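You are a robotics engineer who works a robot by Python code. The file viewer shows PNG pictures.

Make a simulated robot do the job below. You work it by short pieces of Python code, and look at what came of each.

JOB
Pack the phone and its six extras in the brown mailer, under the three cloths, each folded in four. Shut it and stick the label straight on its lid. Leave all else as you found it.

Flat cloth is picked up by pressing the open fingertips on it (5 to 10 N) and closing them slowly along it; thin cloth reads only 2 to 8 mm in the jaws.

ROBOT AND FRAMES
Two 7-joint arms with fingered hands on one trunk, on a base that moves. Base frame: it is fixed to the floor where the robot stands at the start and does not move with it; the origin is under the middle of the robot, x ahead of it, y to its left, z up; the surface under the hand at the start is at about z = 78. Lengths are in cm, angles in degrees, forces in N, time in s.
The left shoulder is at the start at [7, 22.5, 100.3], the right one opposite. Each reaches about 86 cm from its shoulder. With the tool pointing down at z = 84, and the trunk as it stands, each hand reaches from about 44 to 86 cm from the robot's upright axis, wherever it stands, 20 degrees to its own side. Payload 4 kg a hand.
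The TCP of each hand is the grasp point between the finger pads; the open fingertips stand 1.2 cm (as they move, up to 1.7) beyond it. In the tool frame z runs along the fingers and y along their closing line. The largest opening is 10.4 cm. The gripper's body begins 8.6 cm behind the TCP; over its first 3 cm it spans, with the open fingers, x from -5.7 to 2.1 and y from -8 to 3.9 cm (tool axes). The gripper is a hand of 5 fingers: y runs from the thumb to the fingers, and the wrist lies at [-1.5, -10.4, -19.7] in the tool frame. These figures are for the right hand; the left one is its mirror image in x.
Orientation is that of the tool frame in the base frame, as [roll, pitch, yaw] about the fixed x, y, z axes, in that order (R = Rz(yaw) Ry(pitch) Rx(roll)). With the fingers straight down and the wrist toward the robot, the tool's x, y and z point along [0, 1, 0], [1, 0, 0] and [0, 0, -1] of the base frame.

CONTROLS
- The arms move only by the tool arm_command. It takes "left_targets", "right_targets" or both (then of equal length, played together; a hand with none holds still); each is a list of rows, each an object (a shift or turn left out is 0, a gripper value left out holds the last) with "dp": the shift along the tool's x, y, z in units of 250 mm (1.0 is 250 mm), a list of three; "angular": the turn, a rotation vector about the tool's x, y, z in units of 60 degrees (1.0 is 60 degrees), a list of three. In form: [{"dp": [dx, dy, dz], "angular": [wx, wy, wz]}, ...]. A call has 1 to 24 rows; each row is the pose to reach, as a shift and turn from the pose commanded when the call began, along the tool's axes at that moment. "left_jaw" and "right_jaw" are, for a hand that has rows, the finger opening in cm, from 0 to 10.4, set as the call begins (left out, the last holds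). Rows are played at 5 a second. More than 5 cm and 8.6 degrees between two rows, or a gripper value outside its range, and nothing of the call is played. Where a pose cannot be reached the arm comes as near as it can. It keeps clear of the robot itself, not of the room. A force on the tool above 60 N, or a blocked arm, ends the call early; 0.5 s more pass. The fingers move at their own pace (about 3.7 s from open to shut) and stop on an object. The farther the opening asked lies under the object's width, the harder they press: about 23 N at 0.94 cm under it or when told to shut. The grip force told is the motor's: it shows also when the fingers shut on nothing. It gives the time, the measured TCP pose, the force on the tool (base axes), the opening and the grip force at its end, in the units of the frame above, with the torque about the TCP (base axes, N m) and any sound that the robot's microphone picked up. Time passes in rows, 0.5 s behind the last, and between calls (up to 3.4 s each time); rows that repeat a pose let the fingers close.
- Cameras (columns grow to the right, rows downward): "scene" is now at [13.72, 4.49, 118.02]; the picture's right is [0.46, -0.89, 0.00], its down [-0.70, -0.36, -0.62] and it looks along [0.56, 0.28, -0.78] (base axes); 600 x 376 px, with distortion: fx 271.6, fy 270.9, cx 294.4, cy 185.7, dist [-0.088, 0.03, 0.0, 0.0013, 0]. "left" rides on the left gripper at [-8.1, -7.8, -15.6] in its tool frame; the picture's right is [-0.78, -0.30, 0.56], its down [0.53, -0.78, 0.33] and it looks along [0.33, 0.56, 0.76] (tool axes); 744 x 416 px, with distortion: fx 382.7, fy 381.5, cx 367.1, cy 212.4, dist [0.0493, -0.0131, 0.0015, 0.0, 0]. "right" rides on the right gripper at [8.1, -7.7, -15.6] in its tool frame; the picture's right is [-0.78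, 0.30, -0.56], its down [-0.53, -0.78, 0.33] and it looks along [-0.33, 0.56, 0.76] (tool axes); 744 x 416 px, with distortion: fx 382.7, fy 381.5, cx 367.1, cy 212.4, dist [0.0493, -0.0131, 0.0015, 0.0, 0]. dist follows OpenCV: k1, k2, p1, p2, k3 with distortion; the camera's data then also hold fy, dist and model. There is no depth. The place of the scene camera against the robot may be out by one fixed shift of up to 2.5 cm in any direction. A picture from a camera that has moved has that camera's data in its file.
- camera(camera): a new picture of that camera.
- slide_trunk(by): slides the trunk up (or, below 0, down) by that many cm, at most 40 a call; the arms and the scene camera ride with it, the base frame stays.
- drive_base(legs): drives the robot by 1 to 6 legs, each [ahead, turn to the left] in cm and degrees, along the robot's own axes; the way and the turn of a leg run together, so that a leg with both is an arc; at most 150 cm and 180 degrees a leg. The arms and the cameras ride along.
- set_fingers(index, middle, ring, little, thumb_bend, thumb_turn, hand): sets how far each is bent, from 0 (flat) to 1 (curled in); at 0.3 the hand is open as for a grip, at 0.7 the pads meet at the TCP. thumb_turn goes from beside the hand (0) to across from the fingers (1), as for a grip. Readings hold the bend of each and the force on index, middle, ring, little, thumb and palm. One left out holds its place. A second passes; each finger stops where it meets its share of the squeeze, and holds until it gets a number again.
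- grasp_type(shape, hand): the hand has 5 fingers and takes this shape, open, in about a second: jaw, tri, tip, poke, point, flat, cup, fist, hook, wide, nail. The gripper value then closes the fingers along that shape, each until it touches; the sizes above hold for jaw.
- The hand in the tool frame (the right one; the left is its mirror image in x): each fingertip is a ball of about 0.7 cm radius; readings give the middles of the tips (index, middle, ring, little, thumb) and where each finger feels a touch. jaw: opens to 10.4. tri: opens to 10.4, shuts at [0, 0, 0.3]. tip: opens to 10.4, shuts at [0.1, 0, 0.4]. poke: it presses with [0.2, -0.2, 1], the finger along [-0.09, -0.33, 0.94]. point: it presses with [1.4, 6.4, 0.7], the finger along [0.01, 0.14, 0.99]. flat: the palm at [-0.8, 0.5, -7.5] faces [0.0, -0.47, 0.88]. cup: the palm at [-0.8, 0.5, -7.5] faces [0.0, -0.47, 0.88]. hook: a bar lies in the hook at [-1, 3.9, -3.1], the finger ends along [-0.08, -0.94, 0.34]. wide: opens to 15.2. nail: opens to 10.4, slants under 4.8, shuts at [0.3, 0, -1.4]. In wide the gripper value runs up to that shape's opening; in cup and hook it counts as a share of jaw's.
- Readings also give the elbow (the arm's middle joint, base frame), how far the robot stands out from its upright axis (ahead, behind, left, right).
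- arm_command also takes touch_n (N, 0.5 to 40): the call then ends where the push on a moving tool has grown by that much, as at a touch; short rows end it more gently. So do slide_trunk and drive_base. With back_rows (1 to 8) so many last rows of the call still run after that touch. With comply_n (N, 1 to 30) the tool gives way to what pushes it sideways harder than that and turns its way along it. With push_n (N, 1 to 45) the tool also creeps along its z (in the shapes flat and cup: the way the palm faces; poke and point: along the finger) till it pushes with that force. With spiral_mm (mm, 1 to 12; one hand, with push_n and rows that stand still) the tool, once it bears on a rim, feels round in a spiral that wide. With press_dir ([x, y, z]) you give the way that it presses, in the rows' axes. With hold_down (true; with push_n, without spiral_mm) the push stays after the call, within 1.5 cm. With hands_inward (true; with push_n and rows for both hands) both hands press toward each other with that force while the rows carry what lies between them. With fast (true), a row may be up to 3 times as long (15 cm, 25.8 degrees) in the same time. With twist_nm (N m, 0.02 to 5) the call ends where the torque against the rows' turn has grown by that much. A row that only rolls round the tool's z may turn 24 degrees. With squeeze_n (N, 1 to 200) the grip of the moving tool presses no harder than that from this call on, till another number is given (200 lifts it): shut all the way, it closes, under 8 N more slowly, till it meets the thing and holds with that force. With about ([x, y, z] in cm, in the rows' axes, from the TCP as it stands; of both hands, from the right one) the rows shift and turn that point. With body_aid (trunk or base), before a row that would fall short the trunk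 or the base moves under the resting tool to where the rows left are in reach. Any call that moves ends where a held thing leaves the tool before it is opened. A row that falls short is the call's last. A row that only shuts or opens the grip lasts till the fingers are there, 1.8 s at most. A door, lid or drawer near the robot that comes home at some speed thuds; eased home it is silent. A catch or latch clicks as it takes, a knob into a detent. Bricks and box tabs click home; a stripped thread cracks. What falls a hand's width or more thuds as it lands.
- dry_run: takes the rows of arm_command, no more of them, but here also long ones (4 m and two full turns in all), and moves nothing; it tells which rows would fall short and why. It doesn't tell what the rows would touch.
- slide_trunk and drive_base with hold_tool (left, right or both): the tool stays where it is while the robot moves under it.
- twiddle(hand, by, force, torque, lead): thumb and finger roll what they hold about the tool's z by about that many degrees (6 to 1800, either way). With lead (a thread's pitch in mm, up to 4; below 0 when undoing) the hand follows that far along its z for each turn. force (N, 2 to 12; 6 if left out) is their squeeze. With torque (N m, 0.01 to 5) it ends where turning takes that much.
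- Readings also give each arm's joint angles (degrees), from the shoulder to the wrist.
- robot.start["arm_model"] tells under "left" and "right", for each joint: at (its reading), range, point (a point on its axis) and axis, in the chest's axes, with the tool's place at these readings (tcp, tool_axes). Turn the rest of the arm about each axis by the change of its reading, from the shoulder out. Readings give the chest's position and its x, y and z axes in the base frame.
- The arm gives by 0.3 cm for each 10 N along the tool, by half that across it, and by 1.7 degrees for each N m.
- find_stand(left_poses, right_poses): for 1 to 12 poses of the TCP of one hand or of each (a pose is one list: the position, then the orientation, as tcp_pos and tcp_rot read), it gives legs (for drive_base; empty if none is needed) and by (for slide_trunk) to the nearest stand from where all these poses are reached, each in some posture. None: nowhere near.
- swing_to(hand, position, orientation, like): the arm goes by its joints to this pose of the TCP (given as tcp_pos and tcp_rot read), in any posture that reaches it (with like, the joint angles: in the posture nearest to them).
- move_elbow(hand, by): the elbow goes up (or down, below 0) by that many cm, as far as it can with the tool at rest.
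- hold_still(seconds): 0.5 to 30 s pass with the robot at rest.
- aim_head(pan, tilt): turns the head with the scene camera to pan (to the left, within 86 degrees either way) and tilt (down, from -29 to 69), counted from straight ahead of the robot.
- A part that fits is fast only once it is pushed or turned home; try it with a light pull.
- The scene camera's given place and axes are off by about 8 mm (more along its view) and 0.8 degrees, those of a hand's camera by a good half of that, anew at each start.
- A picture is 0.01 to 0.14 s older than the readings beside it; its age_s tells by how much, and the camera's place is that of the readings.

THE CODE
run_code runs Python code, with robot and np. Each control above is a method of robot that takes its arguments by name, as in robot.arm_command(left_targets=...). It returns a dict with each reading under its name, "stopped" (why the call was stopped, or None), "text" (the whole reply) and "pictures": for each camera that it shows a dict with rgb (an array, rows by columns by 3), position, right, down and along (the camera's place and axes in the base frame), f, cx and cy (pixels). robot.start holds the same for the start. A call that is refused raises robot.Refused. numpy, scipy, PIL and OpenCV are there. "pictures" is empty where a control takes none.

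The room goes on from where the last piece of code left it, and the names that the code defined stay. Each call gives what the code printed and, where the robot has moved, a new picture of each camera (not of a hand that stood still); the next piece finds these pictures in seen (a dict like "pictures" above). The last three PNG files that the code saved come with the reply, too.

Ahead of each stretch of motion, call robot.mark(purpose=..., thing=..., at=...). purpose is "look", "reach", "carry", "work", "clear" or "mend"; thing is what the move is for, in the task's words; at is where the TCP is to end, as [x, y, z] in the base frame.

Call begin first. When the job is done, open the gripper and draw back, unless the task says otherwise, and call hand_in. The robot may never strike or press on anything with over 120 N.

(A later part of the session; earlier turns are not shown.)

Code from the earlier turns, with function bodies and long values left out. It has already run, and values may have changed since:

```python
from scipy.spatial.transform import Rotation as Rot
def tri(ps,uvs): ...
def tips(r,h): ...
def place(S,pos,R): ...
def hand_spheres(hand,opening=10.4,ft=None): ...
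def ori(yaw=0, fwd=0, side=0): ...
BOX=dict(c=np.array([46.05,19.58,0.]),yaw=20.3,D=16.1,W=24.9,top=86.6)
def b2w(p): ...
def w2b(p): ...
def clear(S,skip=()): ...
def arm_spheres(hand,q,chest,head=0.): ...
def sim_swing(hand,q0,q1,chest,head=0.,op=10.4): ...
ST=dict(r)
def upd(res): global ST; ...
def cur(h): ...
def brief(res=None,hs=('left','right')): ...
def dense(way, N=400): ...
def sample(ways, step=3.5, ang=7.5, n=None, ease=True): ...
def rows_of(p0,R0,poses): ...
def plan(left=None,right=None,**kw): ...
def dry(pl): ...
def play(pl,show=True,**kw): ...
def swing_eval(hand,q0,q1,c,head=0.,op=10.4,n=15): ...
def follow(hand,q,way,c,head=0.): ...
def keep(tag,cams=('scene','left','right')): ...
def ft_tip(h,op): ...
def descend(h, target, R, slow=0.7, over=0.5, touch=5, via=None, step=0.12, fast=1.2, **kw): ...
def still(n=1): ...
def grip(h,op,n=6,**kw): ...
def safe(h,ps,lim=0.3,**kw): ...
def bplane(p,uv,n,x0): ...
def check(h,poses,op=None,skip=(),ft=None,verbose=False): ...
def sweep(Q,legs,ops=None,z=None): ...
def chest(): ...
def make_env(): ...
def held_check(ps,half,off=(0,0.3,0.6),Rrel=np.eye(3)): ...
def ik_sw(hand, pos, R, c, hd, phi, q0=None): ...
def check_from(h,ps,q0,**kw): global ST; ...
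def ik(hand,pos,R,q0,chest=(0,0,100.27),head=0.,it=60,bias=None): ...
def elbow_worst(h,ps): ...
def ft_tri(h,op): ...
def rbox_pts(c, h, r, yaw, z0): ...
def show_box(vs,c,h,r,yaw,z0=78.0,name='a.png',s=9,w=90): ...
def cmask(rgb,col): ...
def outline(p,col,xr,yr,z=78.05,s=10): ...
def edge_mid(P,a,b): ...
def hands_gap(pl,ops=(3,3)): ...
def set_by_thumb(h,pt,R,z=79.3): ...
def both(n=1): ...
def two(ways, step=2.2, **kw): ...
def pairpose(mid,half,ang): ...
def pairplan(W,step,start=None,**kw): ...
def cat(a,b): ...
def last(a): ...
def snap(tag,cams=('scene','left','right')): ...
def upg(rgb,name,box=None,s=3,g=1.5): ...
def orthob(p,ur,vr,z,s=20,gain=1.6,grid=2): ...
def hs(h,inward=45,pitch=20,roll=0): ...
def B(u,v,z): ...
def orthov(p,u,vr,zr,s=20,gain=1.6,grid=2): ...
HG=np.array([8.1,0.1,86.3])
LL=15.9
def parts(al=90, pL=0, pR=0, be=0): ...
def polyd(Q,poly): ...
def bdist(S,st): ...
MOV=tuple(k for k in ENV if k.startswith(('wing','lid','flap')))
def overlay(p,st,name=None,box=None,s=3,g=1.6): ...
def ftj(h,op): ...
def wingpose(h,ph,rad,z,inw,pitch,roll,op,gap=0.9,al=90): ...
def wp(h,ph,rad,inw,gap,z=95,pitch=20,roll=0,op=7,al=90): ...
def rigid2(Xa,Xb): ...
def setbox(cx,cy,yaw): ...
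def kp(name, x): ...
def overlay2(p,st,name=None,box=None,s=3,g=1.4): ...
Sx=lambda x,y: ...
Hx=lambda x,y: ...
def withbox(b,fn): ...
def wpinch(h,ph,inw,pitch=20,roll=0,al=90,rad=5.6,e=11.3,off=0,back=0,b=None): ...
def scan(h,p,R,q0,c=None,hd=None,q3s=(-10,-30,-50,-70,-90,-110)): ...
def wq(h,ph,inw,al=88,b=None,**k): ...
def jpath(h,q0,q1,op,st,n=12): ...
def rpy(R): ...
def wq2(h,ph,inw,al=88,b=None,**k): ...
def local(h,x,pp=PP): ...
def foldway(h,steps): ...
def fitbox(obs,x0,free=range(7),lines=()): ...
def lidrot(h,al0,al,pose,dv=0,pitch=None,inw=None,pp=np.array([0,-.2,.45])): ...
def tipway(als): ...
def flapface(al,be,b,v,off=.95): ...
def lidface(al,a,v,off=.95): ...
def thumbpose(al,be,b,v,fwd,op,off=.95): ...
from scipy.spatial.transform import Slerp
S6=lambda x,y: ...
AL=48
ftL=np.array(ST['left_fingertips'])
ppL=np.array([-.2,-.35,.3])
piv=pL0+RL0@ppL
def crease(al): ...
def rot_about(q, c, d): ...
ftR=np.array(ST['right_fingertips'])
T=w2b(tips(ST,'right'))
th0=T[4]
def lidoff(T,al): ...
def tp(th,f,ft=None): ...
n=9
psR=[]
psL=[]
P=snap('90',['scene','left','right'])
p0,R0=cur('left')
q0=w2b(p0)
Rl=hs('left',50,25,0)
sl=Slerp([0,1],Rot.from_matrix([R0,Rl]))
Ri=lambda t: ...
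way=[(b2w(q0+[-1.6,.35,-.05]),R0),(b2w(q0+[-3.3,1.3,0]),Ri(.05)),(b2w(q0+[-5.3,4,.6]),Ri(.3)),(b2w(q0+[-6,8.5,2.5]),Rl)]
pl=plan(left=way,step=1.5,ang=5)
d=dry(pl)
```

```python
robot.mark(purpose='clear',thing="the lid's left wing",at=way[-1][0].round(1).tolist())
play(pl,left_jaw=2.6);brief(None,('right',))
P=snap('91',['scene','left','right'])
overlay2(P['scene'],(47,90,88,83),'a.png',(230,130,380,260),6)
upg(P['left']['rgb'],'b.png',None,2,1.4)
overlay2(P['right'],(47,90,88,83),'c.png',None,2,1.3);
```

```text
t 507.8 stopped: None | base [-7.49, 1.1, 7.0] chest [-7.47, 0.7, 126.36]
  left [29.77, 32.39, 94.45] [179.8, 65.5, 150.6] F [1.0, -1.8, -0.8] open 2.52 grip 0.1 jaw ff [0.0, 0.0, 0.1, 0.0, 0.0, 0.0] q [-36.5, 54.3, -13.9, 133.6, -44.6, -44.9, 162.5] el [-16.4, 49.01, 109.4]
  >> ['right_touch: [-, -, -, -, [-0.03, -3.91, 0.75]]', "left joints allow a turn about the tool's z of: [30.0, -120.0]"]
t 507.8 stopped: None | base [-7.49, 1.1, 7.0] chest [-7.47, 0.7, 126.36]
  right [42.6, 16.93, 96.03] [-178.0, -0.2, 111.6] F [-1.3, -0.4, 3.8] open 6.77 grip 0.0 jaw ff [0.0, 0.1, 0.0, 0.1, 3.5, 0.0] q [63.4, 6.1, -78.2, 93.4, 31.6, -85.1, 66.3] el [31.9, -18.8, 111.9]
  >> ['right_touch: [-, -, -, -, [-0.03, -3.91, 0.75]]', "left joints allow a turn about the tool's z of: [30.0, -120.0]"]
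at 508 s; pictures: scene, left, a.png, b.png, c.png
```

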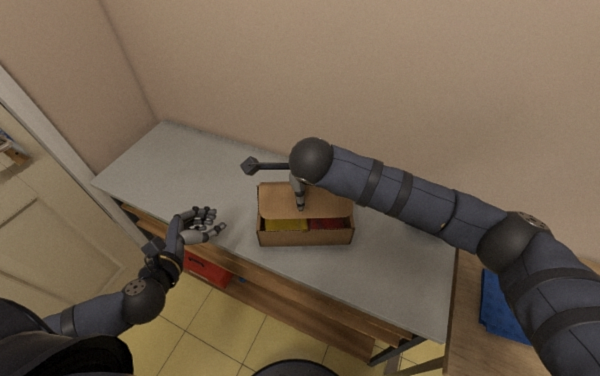

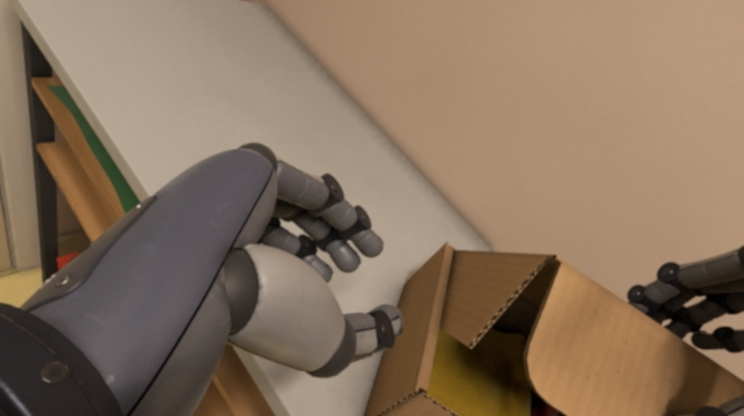

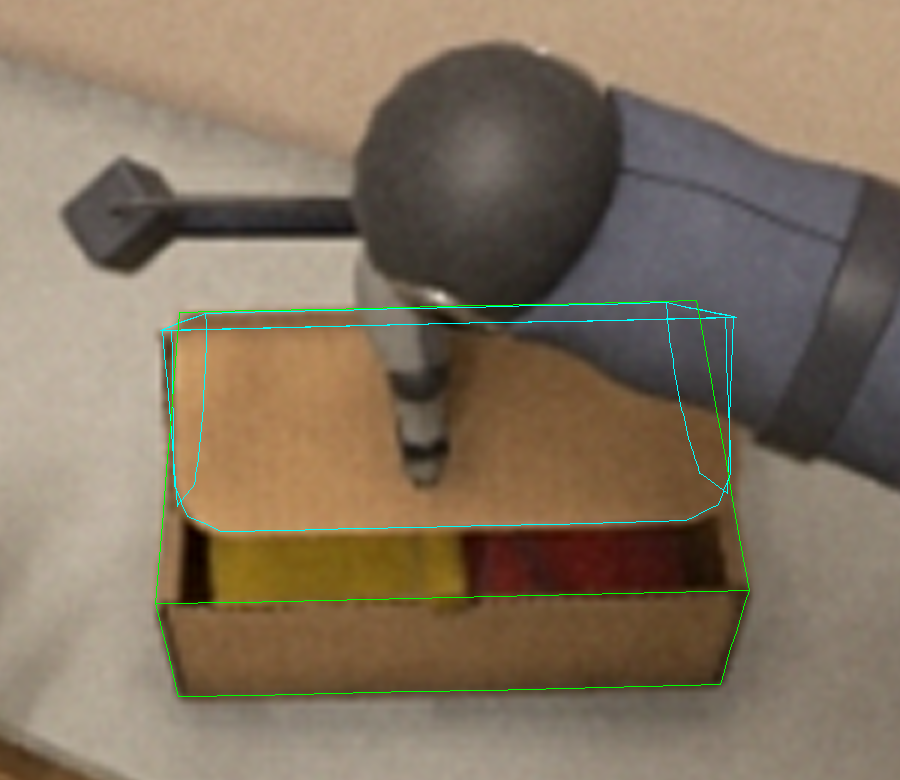

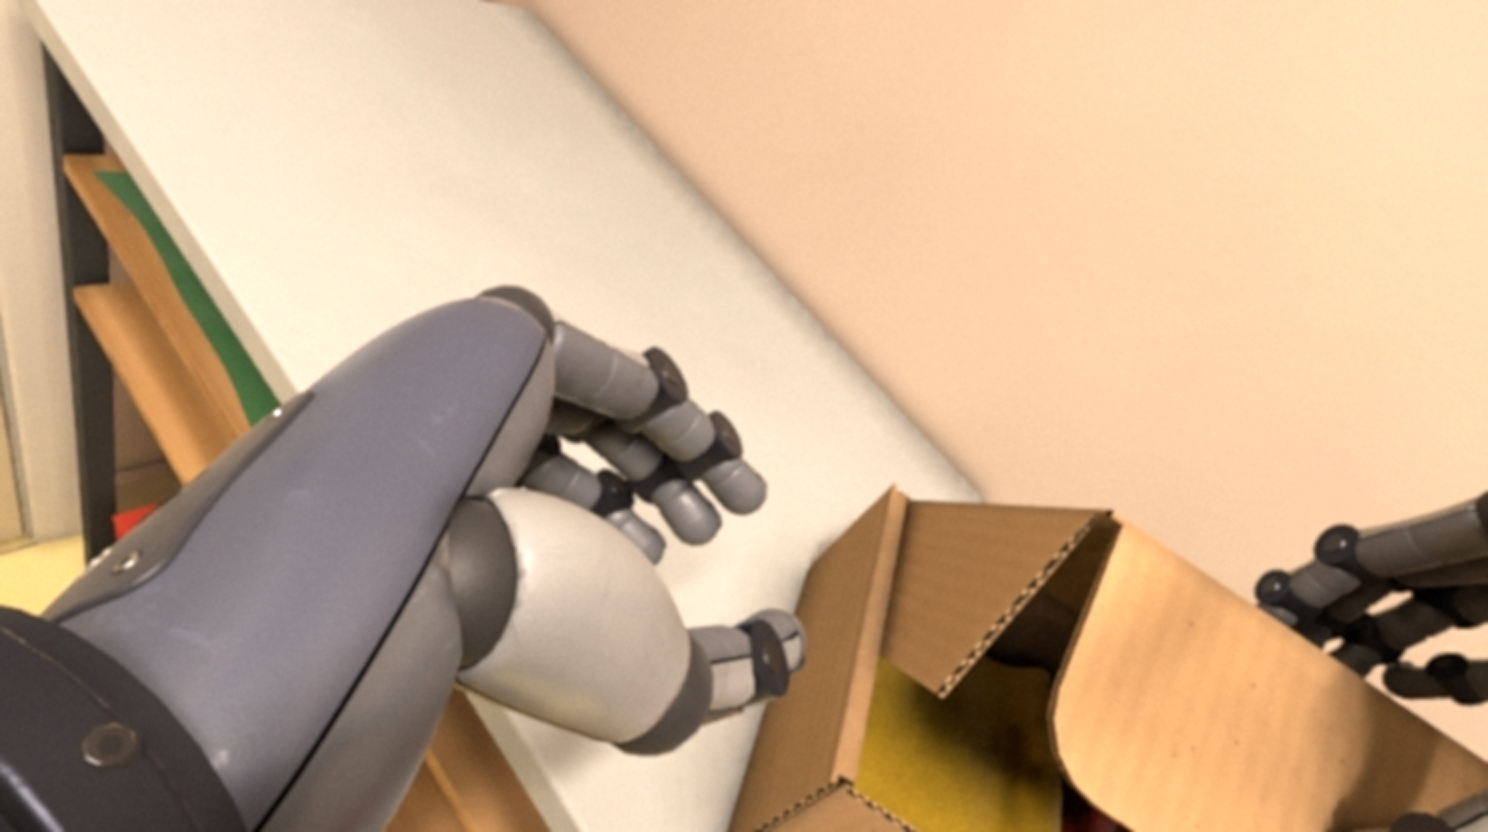

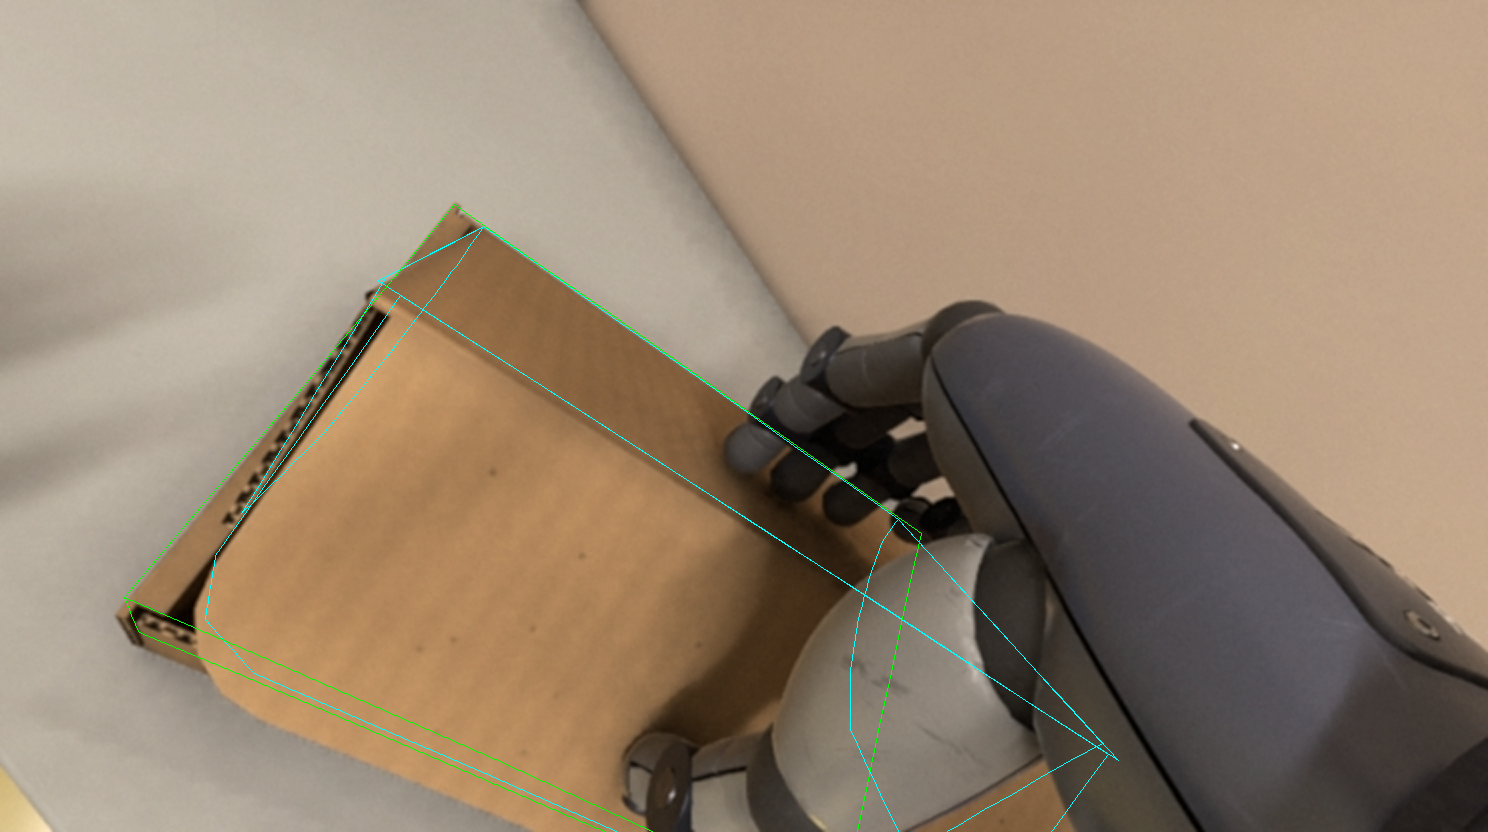

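```python
obs=[(P['right'],(8.1,12.5,86.4),Hx(456,205)),(P['right'],(-8.1,12.5,86.4),Hx(116,616)),(P['right'],('lid',11.15,15.9),Hx(368,294)),(P['left'],('lid',11.15,15.9),Hx(1110,513)),
(P['left'],(8.1,12.5,86.4),Hx(893,487)),(P['left'],(-8.1,12.5,86.4),Hx(837,778)),(P['left'],('wL',7.4,12.6),Hx(942,694)),
(P['scene'],(-8.1,-12.5,86.4),S6(748,590)),(P['scene'],(-8.1,-12.5,78),S6(722,684)),(P['scene'],(-8.1,12.5,86.4),S6(156,604)),(P['scene'],(-8.1,12.5,78),S6(179,696))]
lines=[(P['left'],('flap',8.9,7.8),('flap',-8.9,7.8),Hx(1130,825)),(P['right'],('flap',8.9,7.8),('flap',-8.9,7.8),Hx(400,778)),
(P['scene'],('flap',8.9,7.8),('flap',-8.9,7.8),S6(320,531)),(P['scene'],('flap',8.9,7.8),('flap',-8.9,7.8),S6(660,524)),
(P['right'],('lid',11.15,15.9),('lid',-11.15,15.9),Hx(700,505)),(P['left'],('lid',11.15,15.9),('lid',-11.15,15.9),Hx(1400,712))]
x=fitbox(obs,[46.5,17.15,21.3,46,90,88,83],[0,1,2,3,4,6],lines);X91=x.copy();setbox(*x[:3])
T=w2b(tips(ST,'right'));c_,e1,e2,_=parts(*x[3:])['flap'];print('thumb b,off',(T[4]-c_)@e2,(T[4]-c_)@np.cross(e1,e2),T[4])
print('fingers a,off',lidoff(T[:4],x[3]))
print(tri([P['left'],P['right']],[Hx(1110,513),Hx(368,294)]),tri([P['left'],P['right']],[Hx(893,487),Hx(456,205)]),tri([P['left'],P['right']],[Hx(837,778),Hx(116,616)]))
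```

```text
fit [46.31 17.06 21.65 46.75 89.17 88.   76.97] res [[-3.4, 1.5], [0.9, -3.6], [0.1, 0.3], [1.2, -0.4], [2.1, -1.8], [-1.9, 0.1], [-0.4, 0.6], [0.4, 0.4], [-0.1, 0.4], [0.0, 0.9], [0.0, 0.9], [-2.9, 0.0], [-0.5, 0.0], [-0.8, 0.0], [-0.4, 0.0], [1.0, 0.0], [3.2, 0.0]]
thumb b,off 5.189541381830852 0.7234983584296627 [-7.64  1.2  95.89]
fingers a,off (array([4.12, 4.16, 3.94, 2.92]), array([0.87, 0.85, 1.14, 1.98]))
(array([39.59, 26.51, 97.8 ]), [0.014133016619383274, 0.014133016619386454]) (array([49.89, 31.8 , 85.7 ]), [0.1348159366575983, 0.1348159366576248]) (array([34.07, 25.59, 86.64]), [0.07082417016917136, 0.07082417016917596])
at 508 s; pictures: none, as the robot has not moved
```

```python
VT=T[4][1]
def cpinch(al,be,a=4.15,b=5.2,fo=.8,to=.72):
    th=flapface(al,be,b,VT,to);fi=lidface(al,a,VT,fo);d=fi-th;L=np.hypot(d[0],d[2])
    f=np.degrees(np.arctan2(d[2],d[0]))+1.0   # finger balls stand 0.13 farther out than the thumb's
    R=ori(BOX['yaw'],f);return (b2w(th)-R@np.array([-.05,-L/2-.05,.3]),R),L,f
ftR=np.array(ST['right_fingertips']);print(ftR,np.linalg.norm(ftR[0,1:]-ftR[4,1:]),ST['right_opening'])
for al,be in ((46.7,77),(45,90),(43,105),(36,105),(30,105),(24,103)):
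    (p,R),L,f=cpinch(al,be);c_,e1,e2,_=parts(al,90,90,be)['flap'];tip=c_+e2*7.8
    print(al,be,w2b(p).round(2),round(L,2),round(f,1),'tip',tip.round(2),'thumb',flapface(al,be,5.2,VT,.72).round(1))
print(w2b(cur('right')[0]))
```

```text
[[ 0.56  4.17  0.41]
 [-1.08  4.19  0.45]
 [-2.65  4.24  0.08]
 [-4.24  4.1  -1.24]
 [-0.05 -4.14  0.28]] 8.311016784966805 6.77
46.7 77 [-3.45  1.25 96.  ] 8.29 -2.2 tip [-9.54  0.1  93.94] thumb [-7.7  1.2 95.9]
45 90 [-3.48  1.25 95.15] 7.73 6.9 tip [-8.66  0.1  92.03] thumb [-7.3  1.2 94.4]
43 105 [-3.34  1.25 94.25] 6.95 17.8 tip [-7.19  0.1  90.26] thumb [-6.6  1.2 92.9]
36 105 [-4.22  1.25 92.8 ] 6.95 24.8 tip [-7.56  0.1  88.36] thumb [-7.3  1.2 91. ]
30 105 [-4.83  1.25 91.48] 6.95 30.8 tip [-7.69  0.1  86.72] thumb [-7.7  1.2 89.4]
24 103 [-5.39  1.25 90.13] 7.06 35.6 tip [-7.91  0.1  85.11] thumb [-8.1  1.2 87.8]
[-3.5   1.25 96.03]
at 508 s; pictures: none, as the robot has not moved
```

```python
ps=[cpinch(al,be)[0] for al,be in ((45.5,86),(44,96),(42,105),(39.5,105),(37,105),(35,105),(34,105))]
d=dry({'right':ps});assert 'every row is in reach' in d['text']
robot.mark(purpose='work',thing="tuck the flap in and shut the mailer's lid",at=cpinch(24,103)[0][0].round(1).tolist())
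play({'right':ps},right_jaw=5.3,squeeze_n=12)
P=snap('92',['scene','left','right'])
overlay2(P['scene'],(34,90,88,105),'a.png',(230,150,380,270),6)
overlay2(P['left'],(34,90,88,105),'b.png',(350,200,744,416),4,1.2)
overlay2(P['right'],(34,90,88,105),'c.png',None,2,1.3);
```

```text
dry: every row is in reach
right fingertips at the last pose, as now bent (base frame): [[45.3, 18.6, 93.8], [45.9, 17.0, 93.8], [46.3, 15.5, 94.1], [46.3, 13.8, 95.2], [38.5, 15.3, 90.1]]
t 509.7 stopped: None | base [-7.48, 1.1, 7.0] chest [-7.46, 0.7, 126.2]
  right [41.77, 16.6, 92.41] [152.8, 0.3, 111.4] F [0.3, 0.4, 0.9] open 5.18 grip 1.9 jaw ff [2.0, 0.8, 0.7, 0.0, 3.2, 0.0] q [54.4, 11.5, -93.0, 103.3, -10.2, -79.4, 85.9] el [29.1, -22.2, 107.0]
  >> ['right_touch: [[0.58, 2.89, 0.72], [-1.13, 2.85, 0.72], [-2.71, 2.54, 0.31], -, [0.06, -3.13, 0.67]]', "right joints allow a turn about the tool's z of: [70.0, -160.0]"]
at 510 s; pictures: scene, right, a.png, b.png, c.png
```

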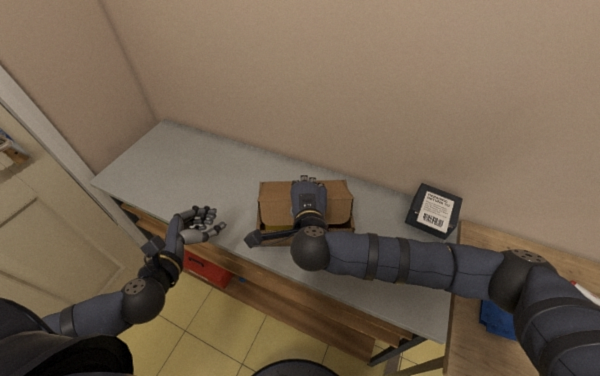

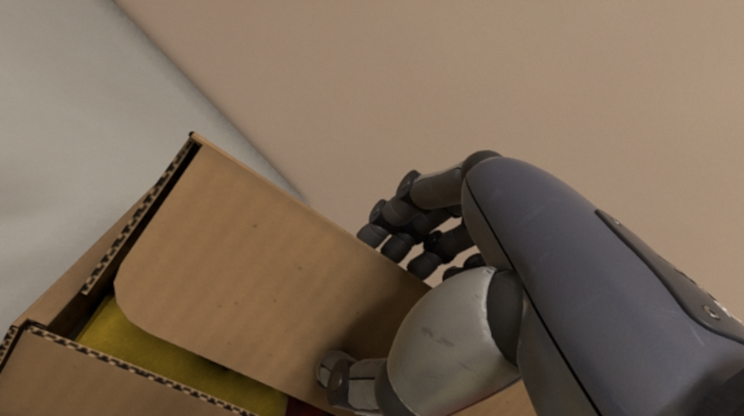

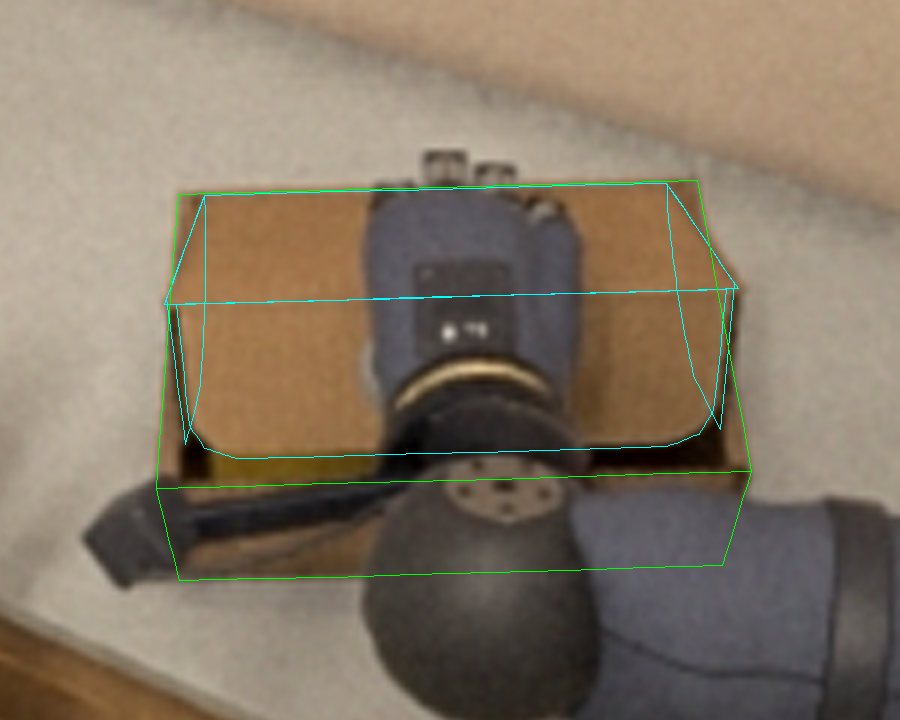

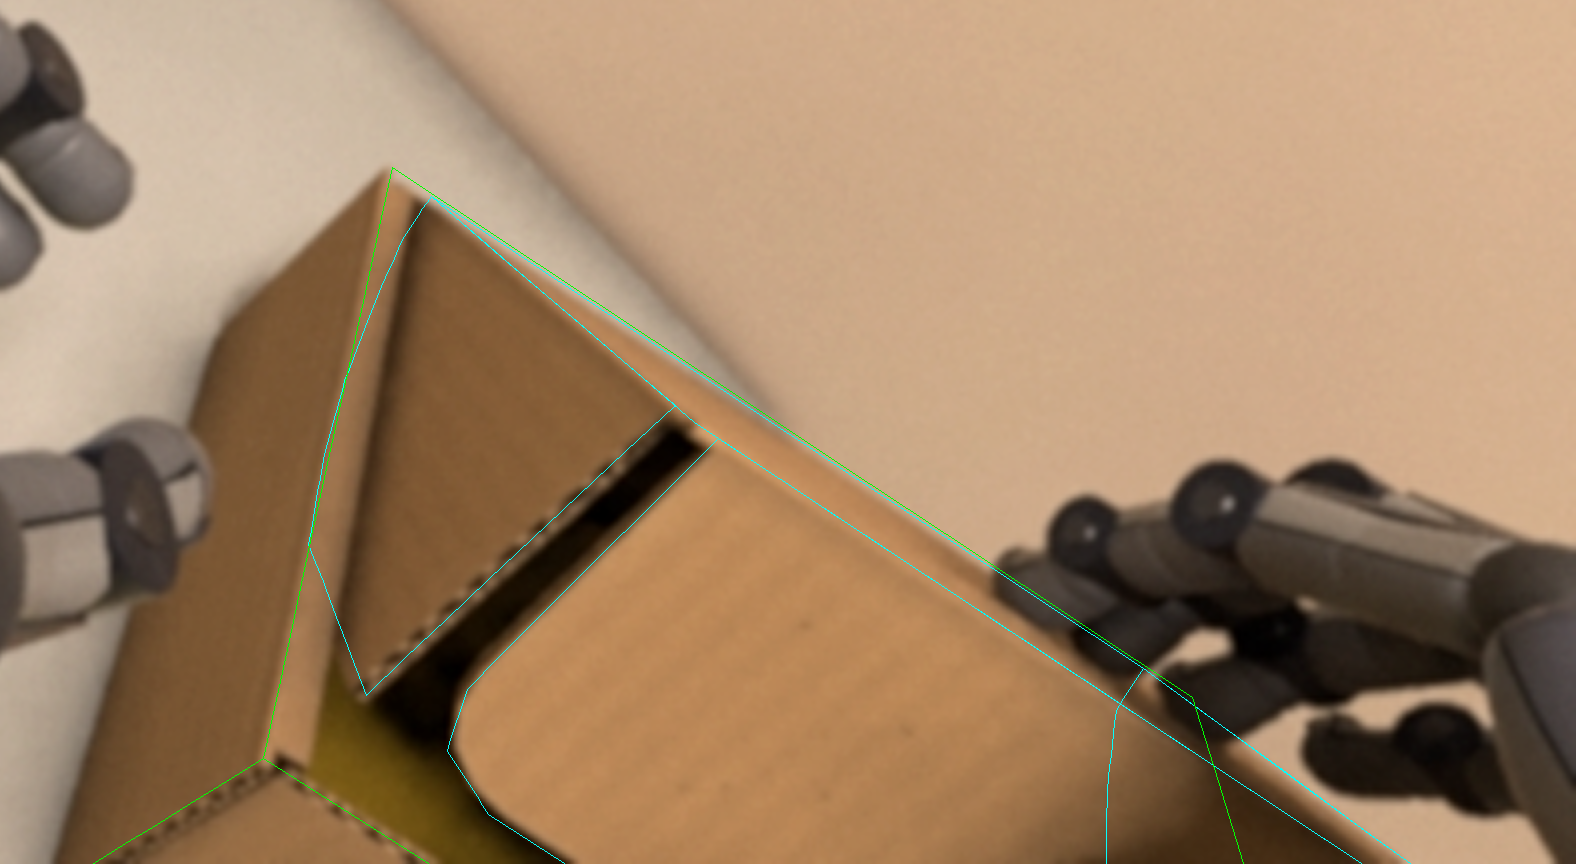

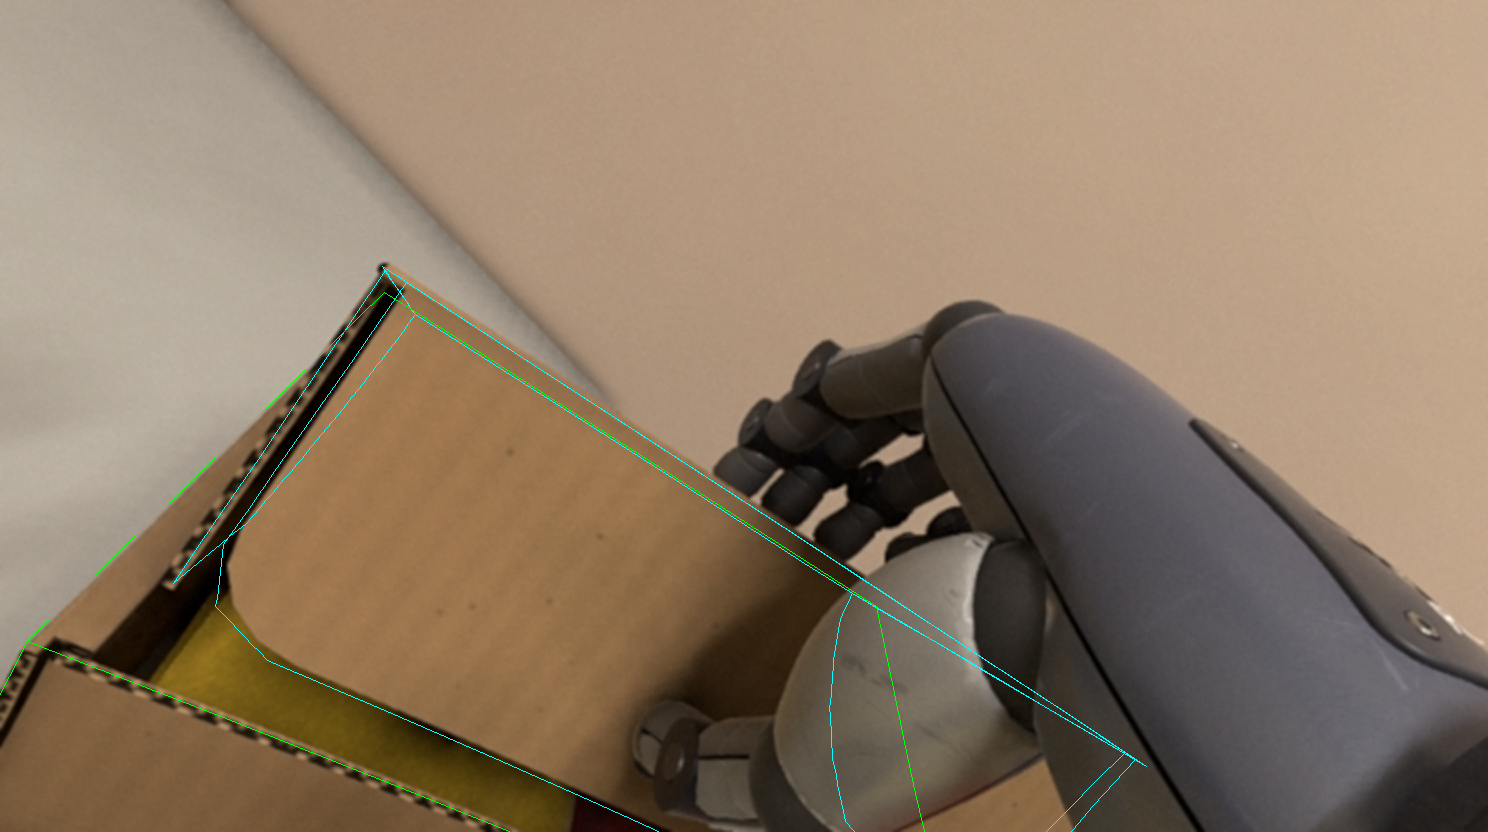

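```python
ps=[cpinch(al,105)[0] for al in (32.5,31,29.5,28,26.5,25,24)]
play({'right':ps},touch_n=9)
P=snap('93',['scene','left','right'])
overlay2(P['scene'],(24,90,88,105),'a.png',(230,150,380,270),6)
upg(P['left']['rgb'],'b.png',(350,200,744,416),4,1.2)
upg(P['right']['rgb'],'c.png',None,2,1.3);
```

```text
t 511.6 stopped: None | base [-7.49, 1.1, 7.0] chest [-7.49, 0.69, 126.27]
  right [40.89, 16.23, 90.06] [143.3, -0.1, 112.0] F [-0.5, 0.0, 0.0] open 5.4 grip 2.0 jaw ff [1.0, 0.3, 0.2, 0.1, 2.8, 0.0] q [49.9, 12.4, -98.9, 100.9, -27.0, -78.0, 94.5] el [27.5, -22.9, 105.0]
  >> ['right_touch: [[0.55, 2.81, 0.72], [-1.14, 2.8, 0.7], -, -, [0.02, -3.36, 0.7]]', "right joints allow a turn about the tool's z of: [70.0, -160.0]"]
at 512 s; pictures: scene, right, a.png, b.png, c.png
```

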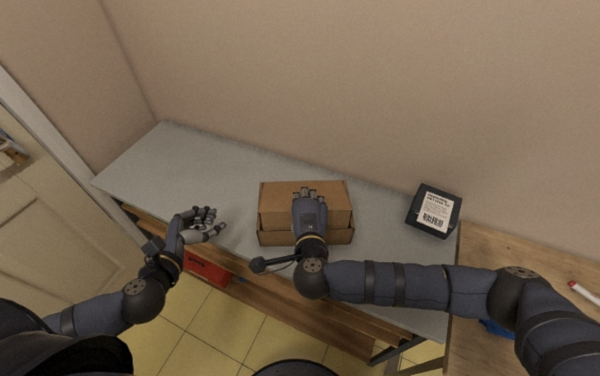

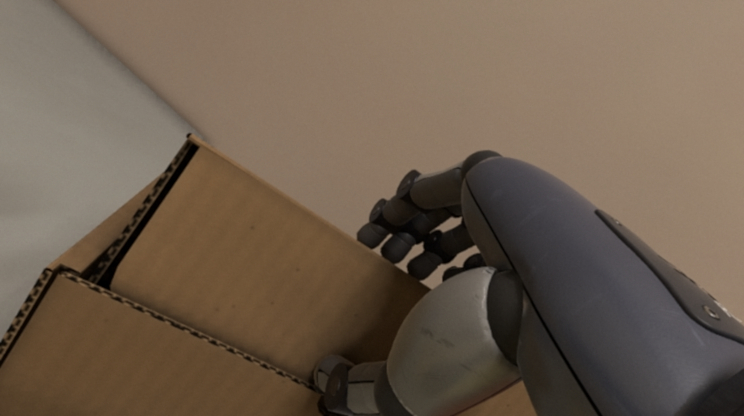

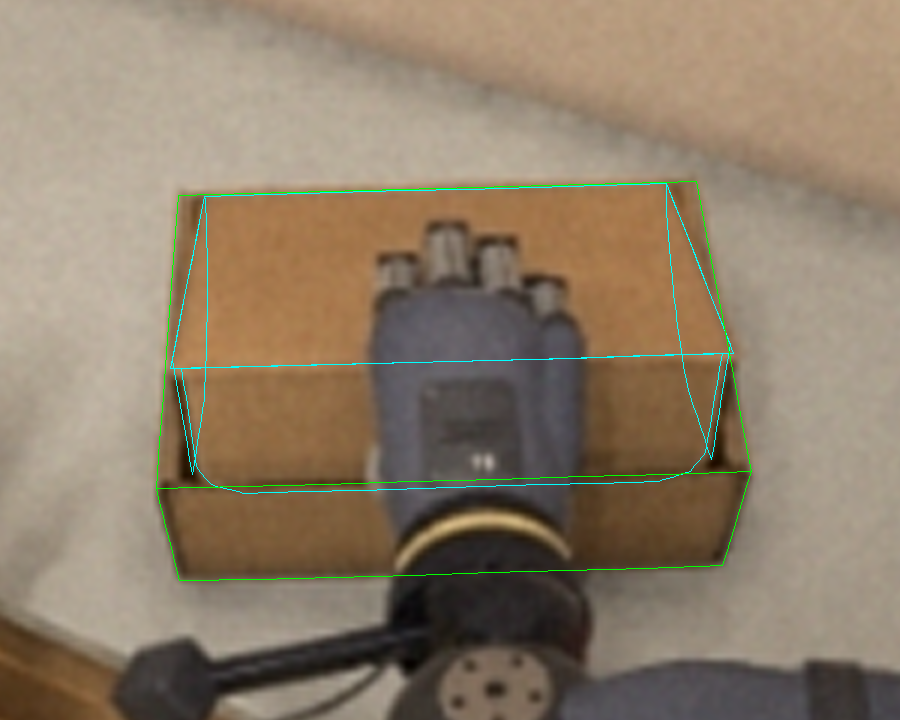

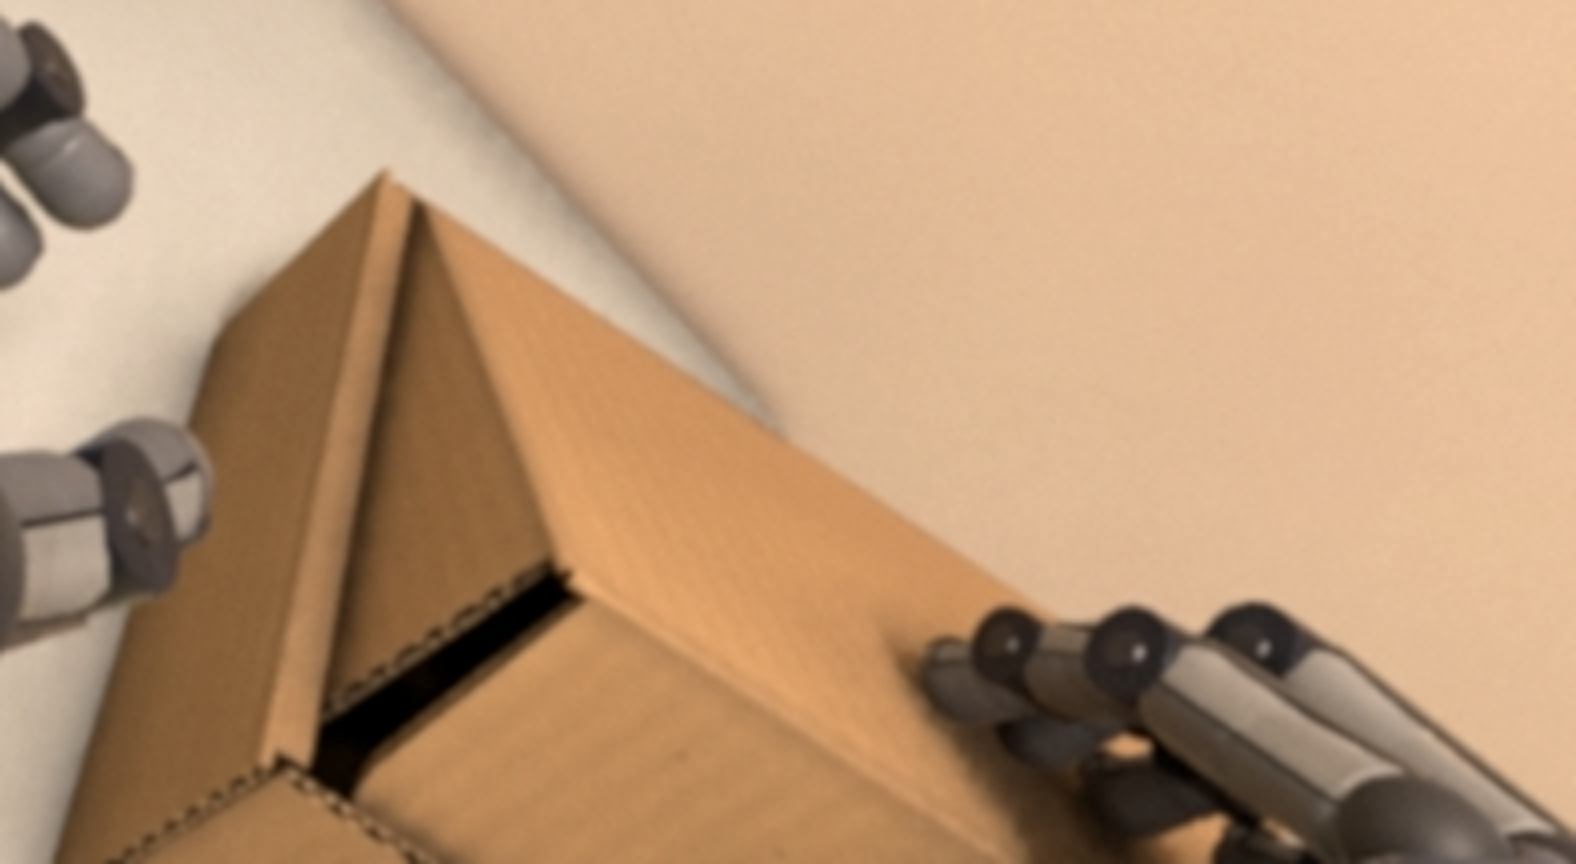

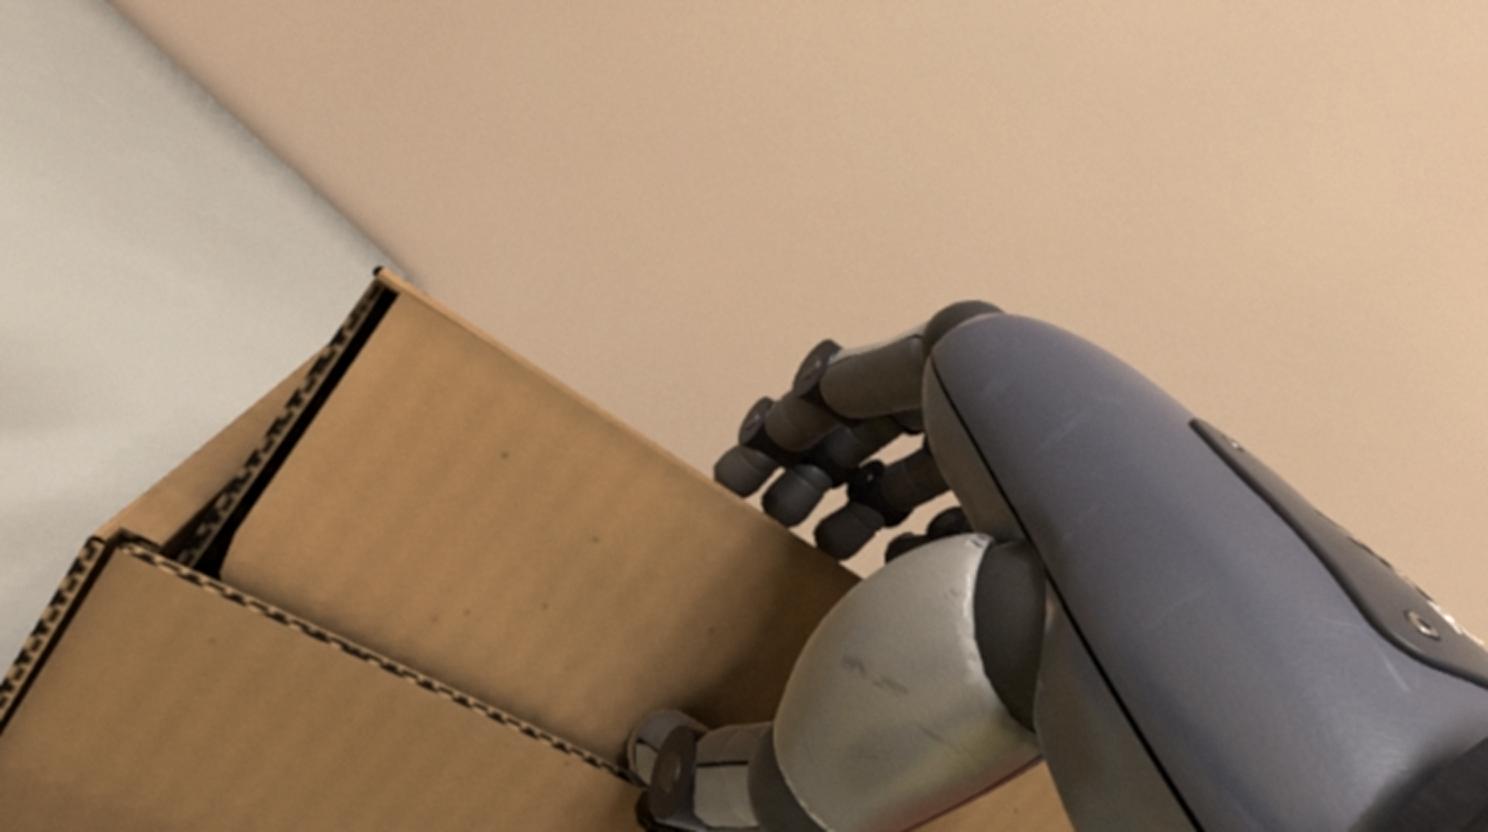

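```python
ftR=np.array(ST['right_fingertips']);T=w2b(tips(ST,'right'));print(T.round(2),lidoff(T[:3],24))
a0=lidoff(T[:1],24)[0][0];o0=lidoff(T[:1],24)[1][0];v0=T[0][1]
def fpress(al,f,a=None,off=None):
    R=ori(BOX['yaw'],f);return b2w(lidface(al,a0 if a is None else a,v0,o0 if off is None else off))-R@ftR[0],R
ps=[fpress(al,f) for al,f in ((23,32),(21.5,27),(19.5,22.5),(17.5,18.5),(15.5,15),(13.5,12),(11.5,9.5),(9.5,8),(7.5,7),(6,6),(4.5,6),(3,6))]
for p,R in ps[::2]:
    S=place(hand_spheres('right',5.3,ftR),p,R);print(w2b(p+R@ftR[4]).round(1),clear(S[48:56],MOV))
play({'right':ps},touch_n=10)
P=snap('94',['scene','left','right'])
overlay2(P['scene'],(3,90,88,92),'a.png',(230,150,380,270),6)
upg(P['left']['rgb'],'b.png',(350,200,744,416),4,1.2)
upg(P['right']['rgb'],'c.png',None,2,1.3);
```

```text
[[-2.51  1.84 91.7 ]
 [-2.42  0.14 91.8 ]
 [-2.82 -1.57 91.86]
 [-3.65 -3.02 92.8 ]
 [-8.15  1.18 87.59]] (array([4.01, 4.06, 3.66]), array([0.62, 0.74, 0.64]))
[-8.6  1.2 87.9] (0.85, 'front', 7)
[-9.4  1.2 88.3] (1.56, 'front', 7)
[-10.    1.2  88.3] (1.99, 'front', 7)
[-10.3   1.2  88.2] (2.17, 'front', 7)
[-10.6   1.2  87.7] (2.07, 'front', 7)
[-10.7   1.2  87.2] (1.98, 'front', 7)
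t 513.2 stopped: stopped in row 4 (right hand): the held thing left the tool; the commanded pose is now the measured one | base [-7.48, 1.1, 7.0] chest [-7.4, 0.72, 126.31]
  right [40.27, 16.02, 89.95] [159.6, -0.3, 111.3] F [3.1, 0.8, 0.0] open 5.33 grip 0.1 jaw ff [0.4, 1.5, 0.0, 0.0, 0.0, 0.0] q [53.2, 11.6, -92.4, 102.9, -4.3, -79.1, 84.6] el [28.8, -22.3, 106.6]
  >> ['right_touch: [[0.65, 3.04, 0.93], [-1.38, 3.46, 1.24], -, -, -]', "right joints allow a turn about the tool's z of: [70.0, -90.0]", 'stopped in row 4 (right hand): the held thing left the tool; the commanded pose is now the measured one']
at 513 s; pictures: scene, right, a.png, b.png, c.png
```

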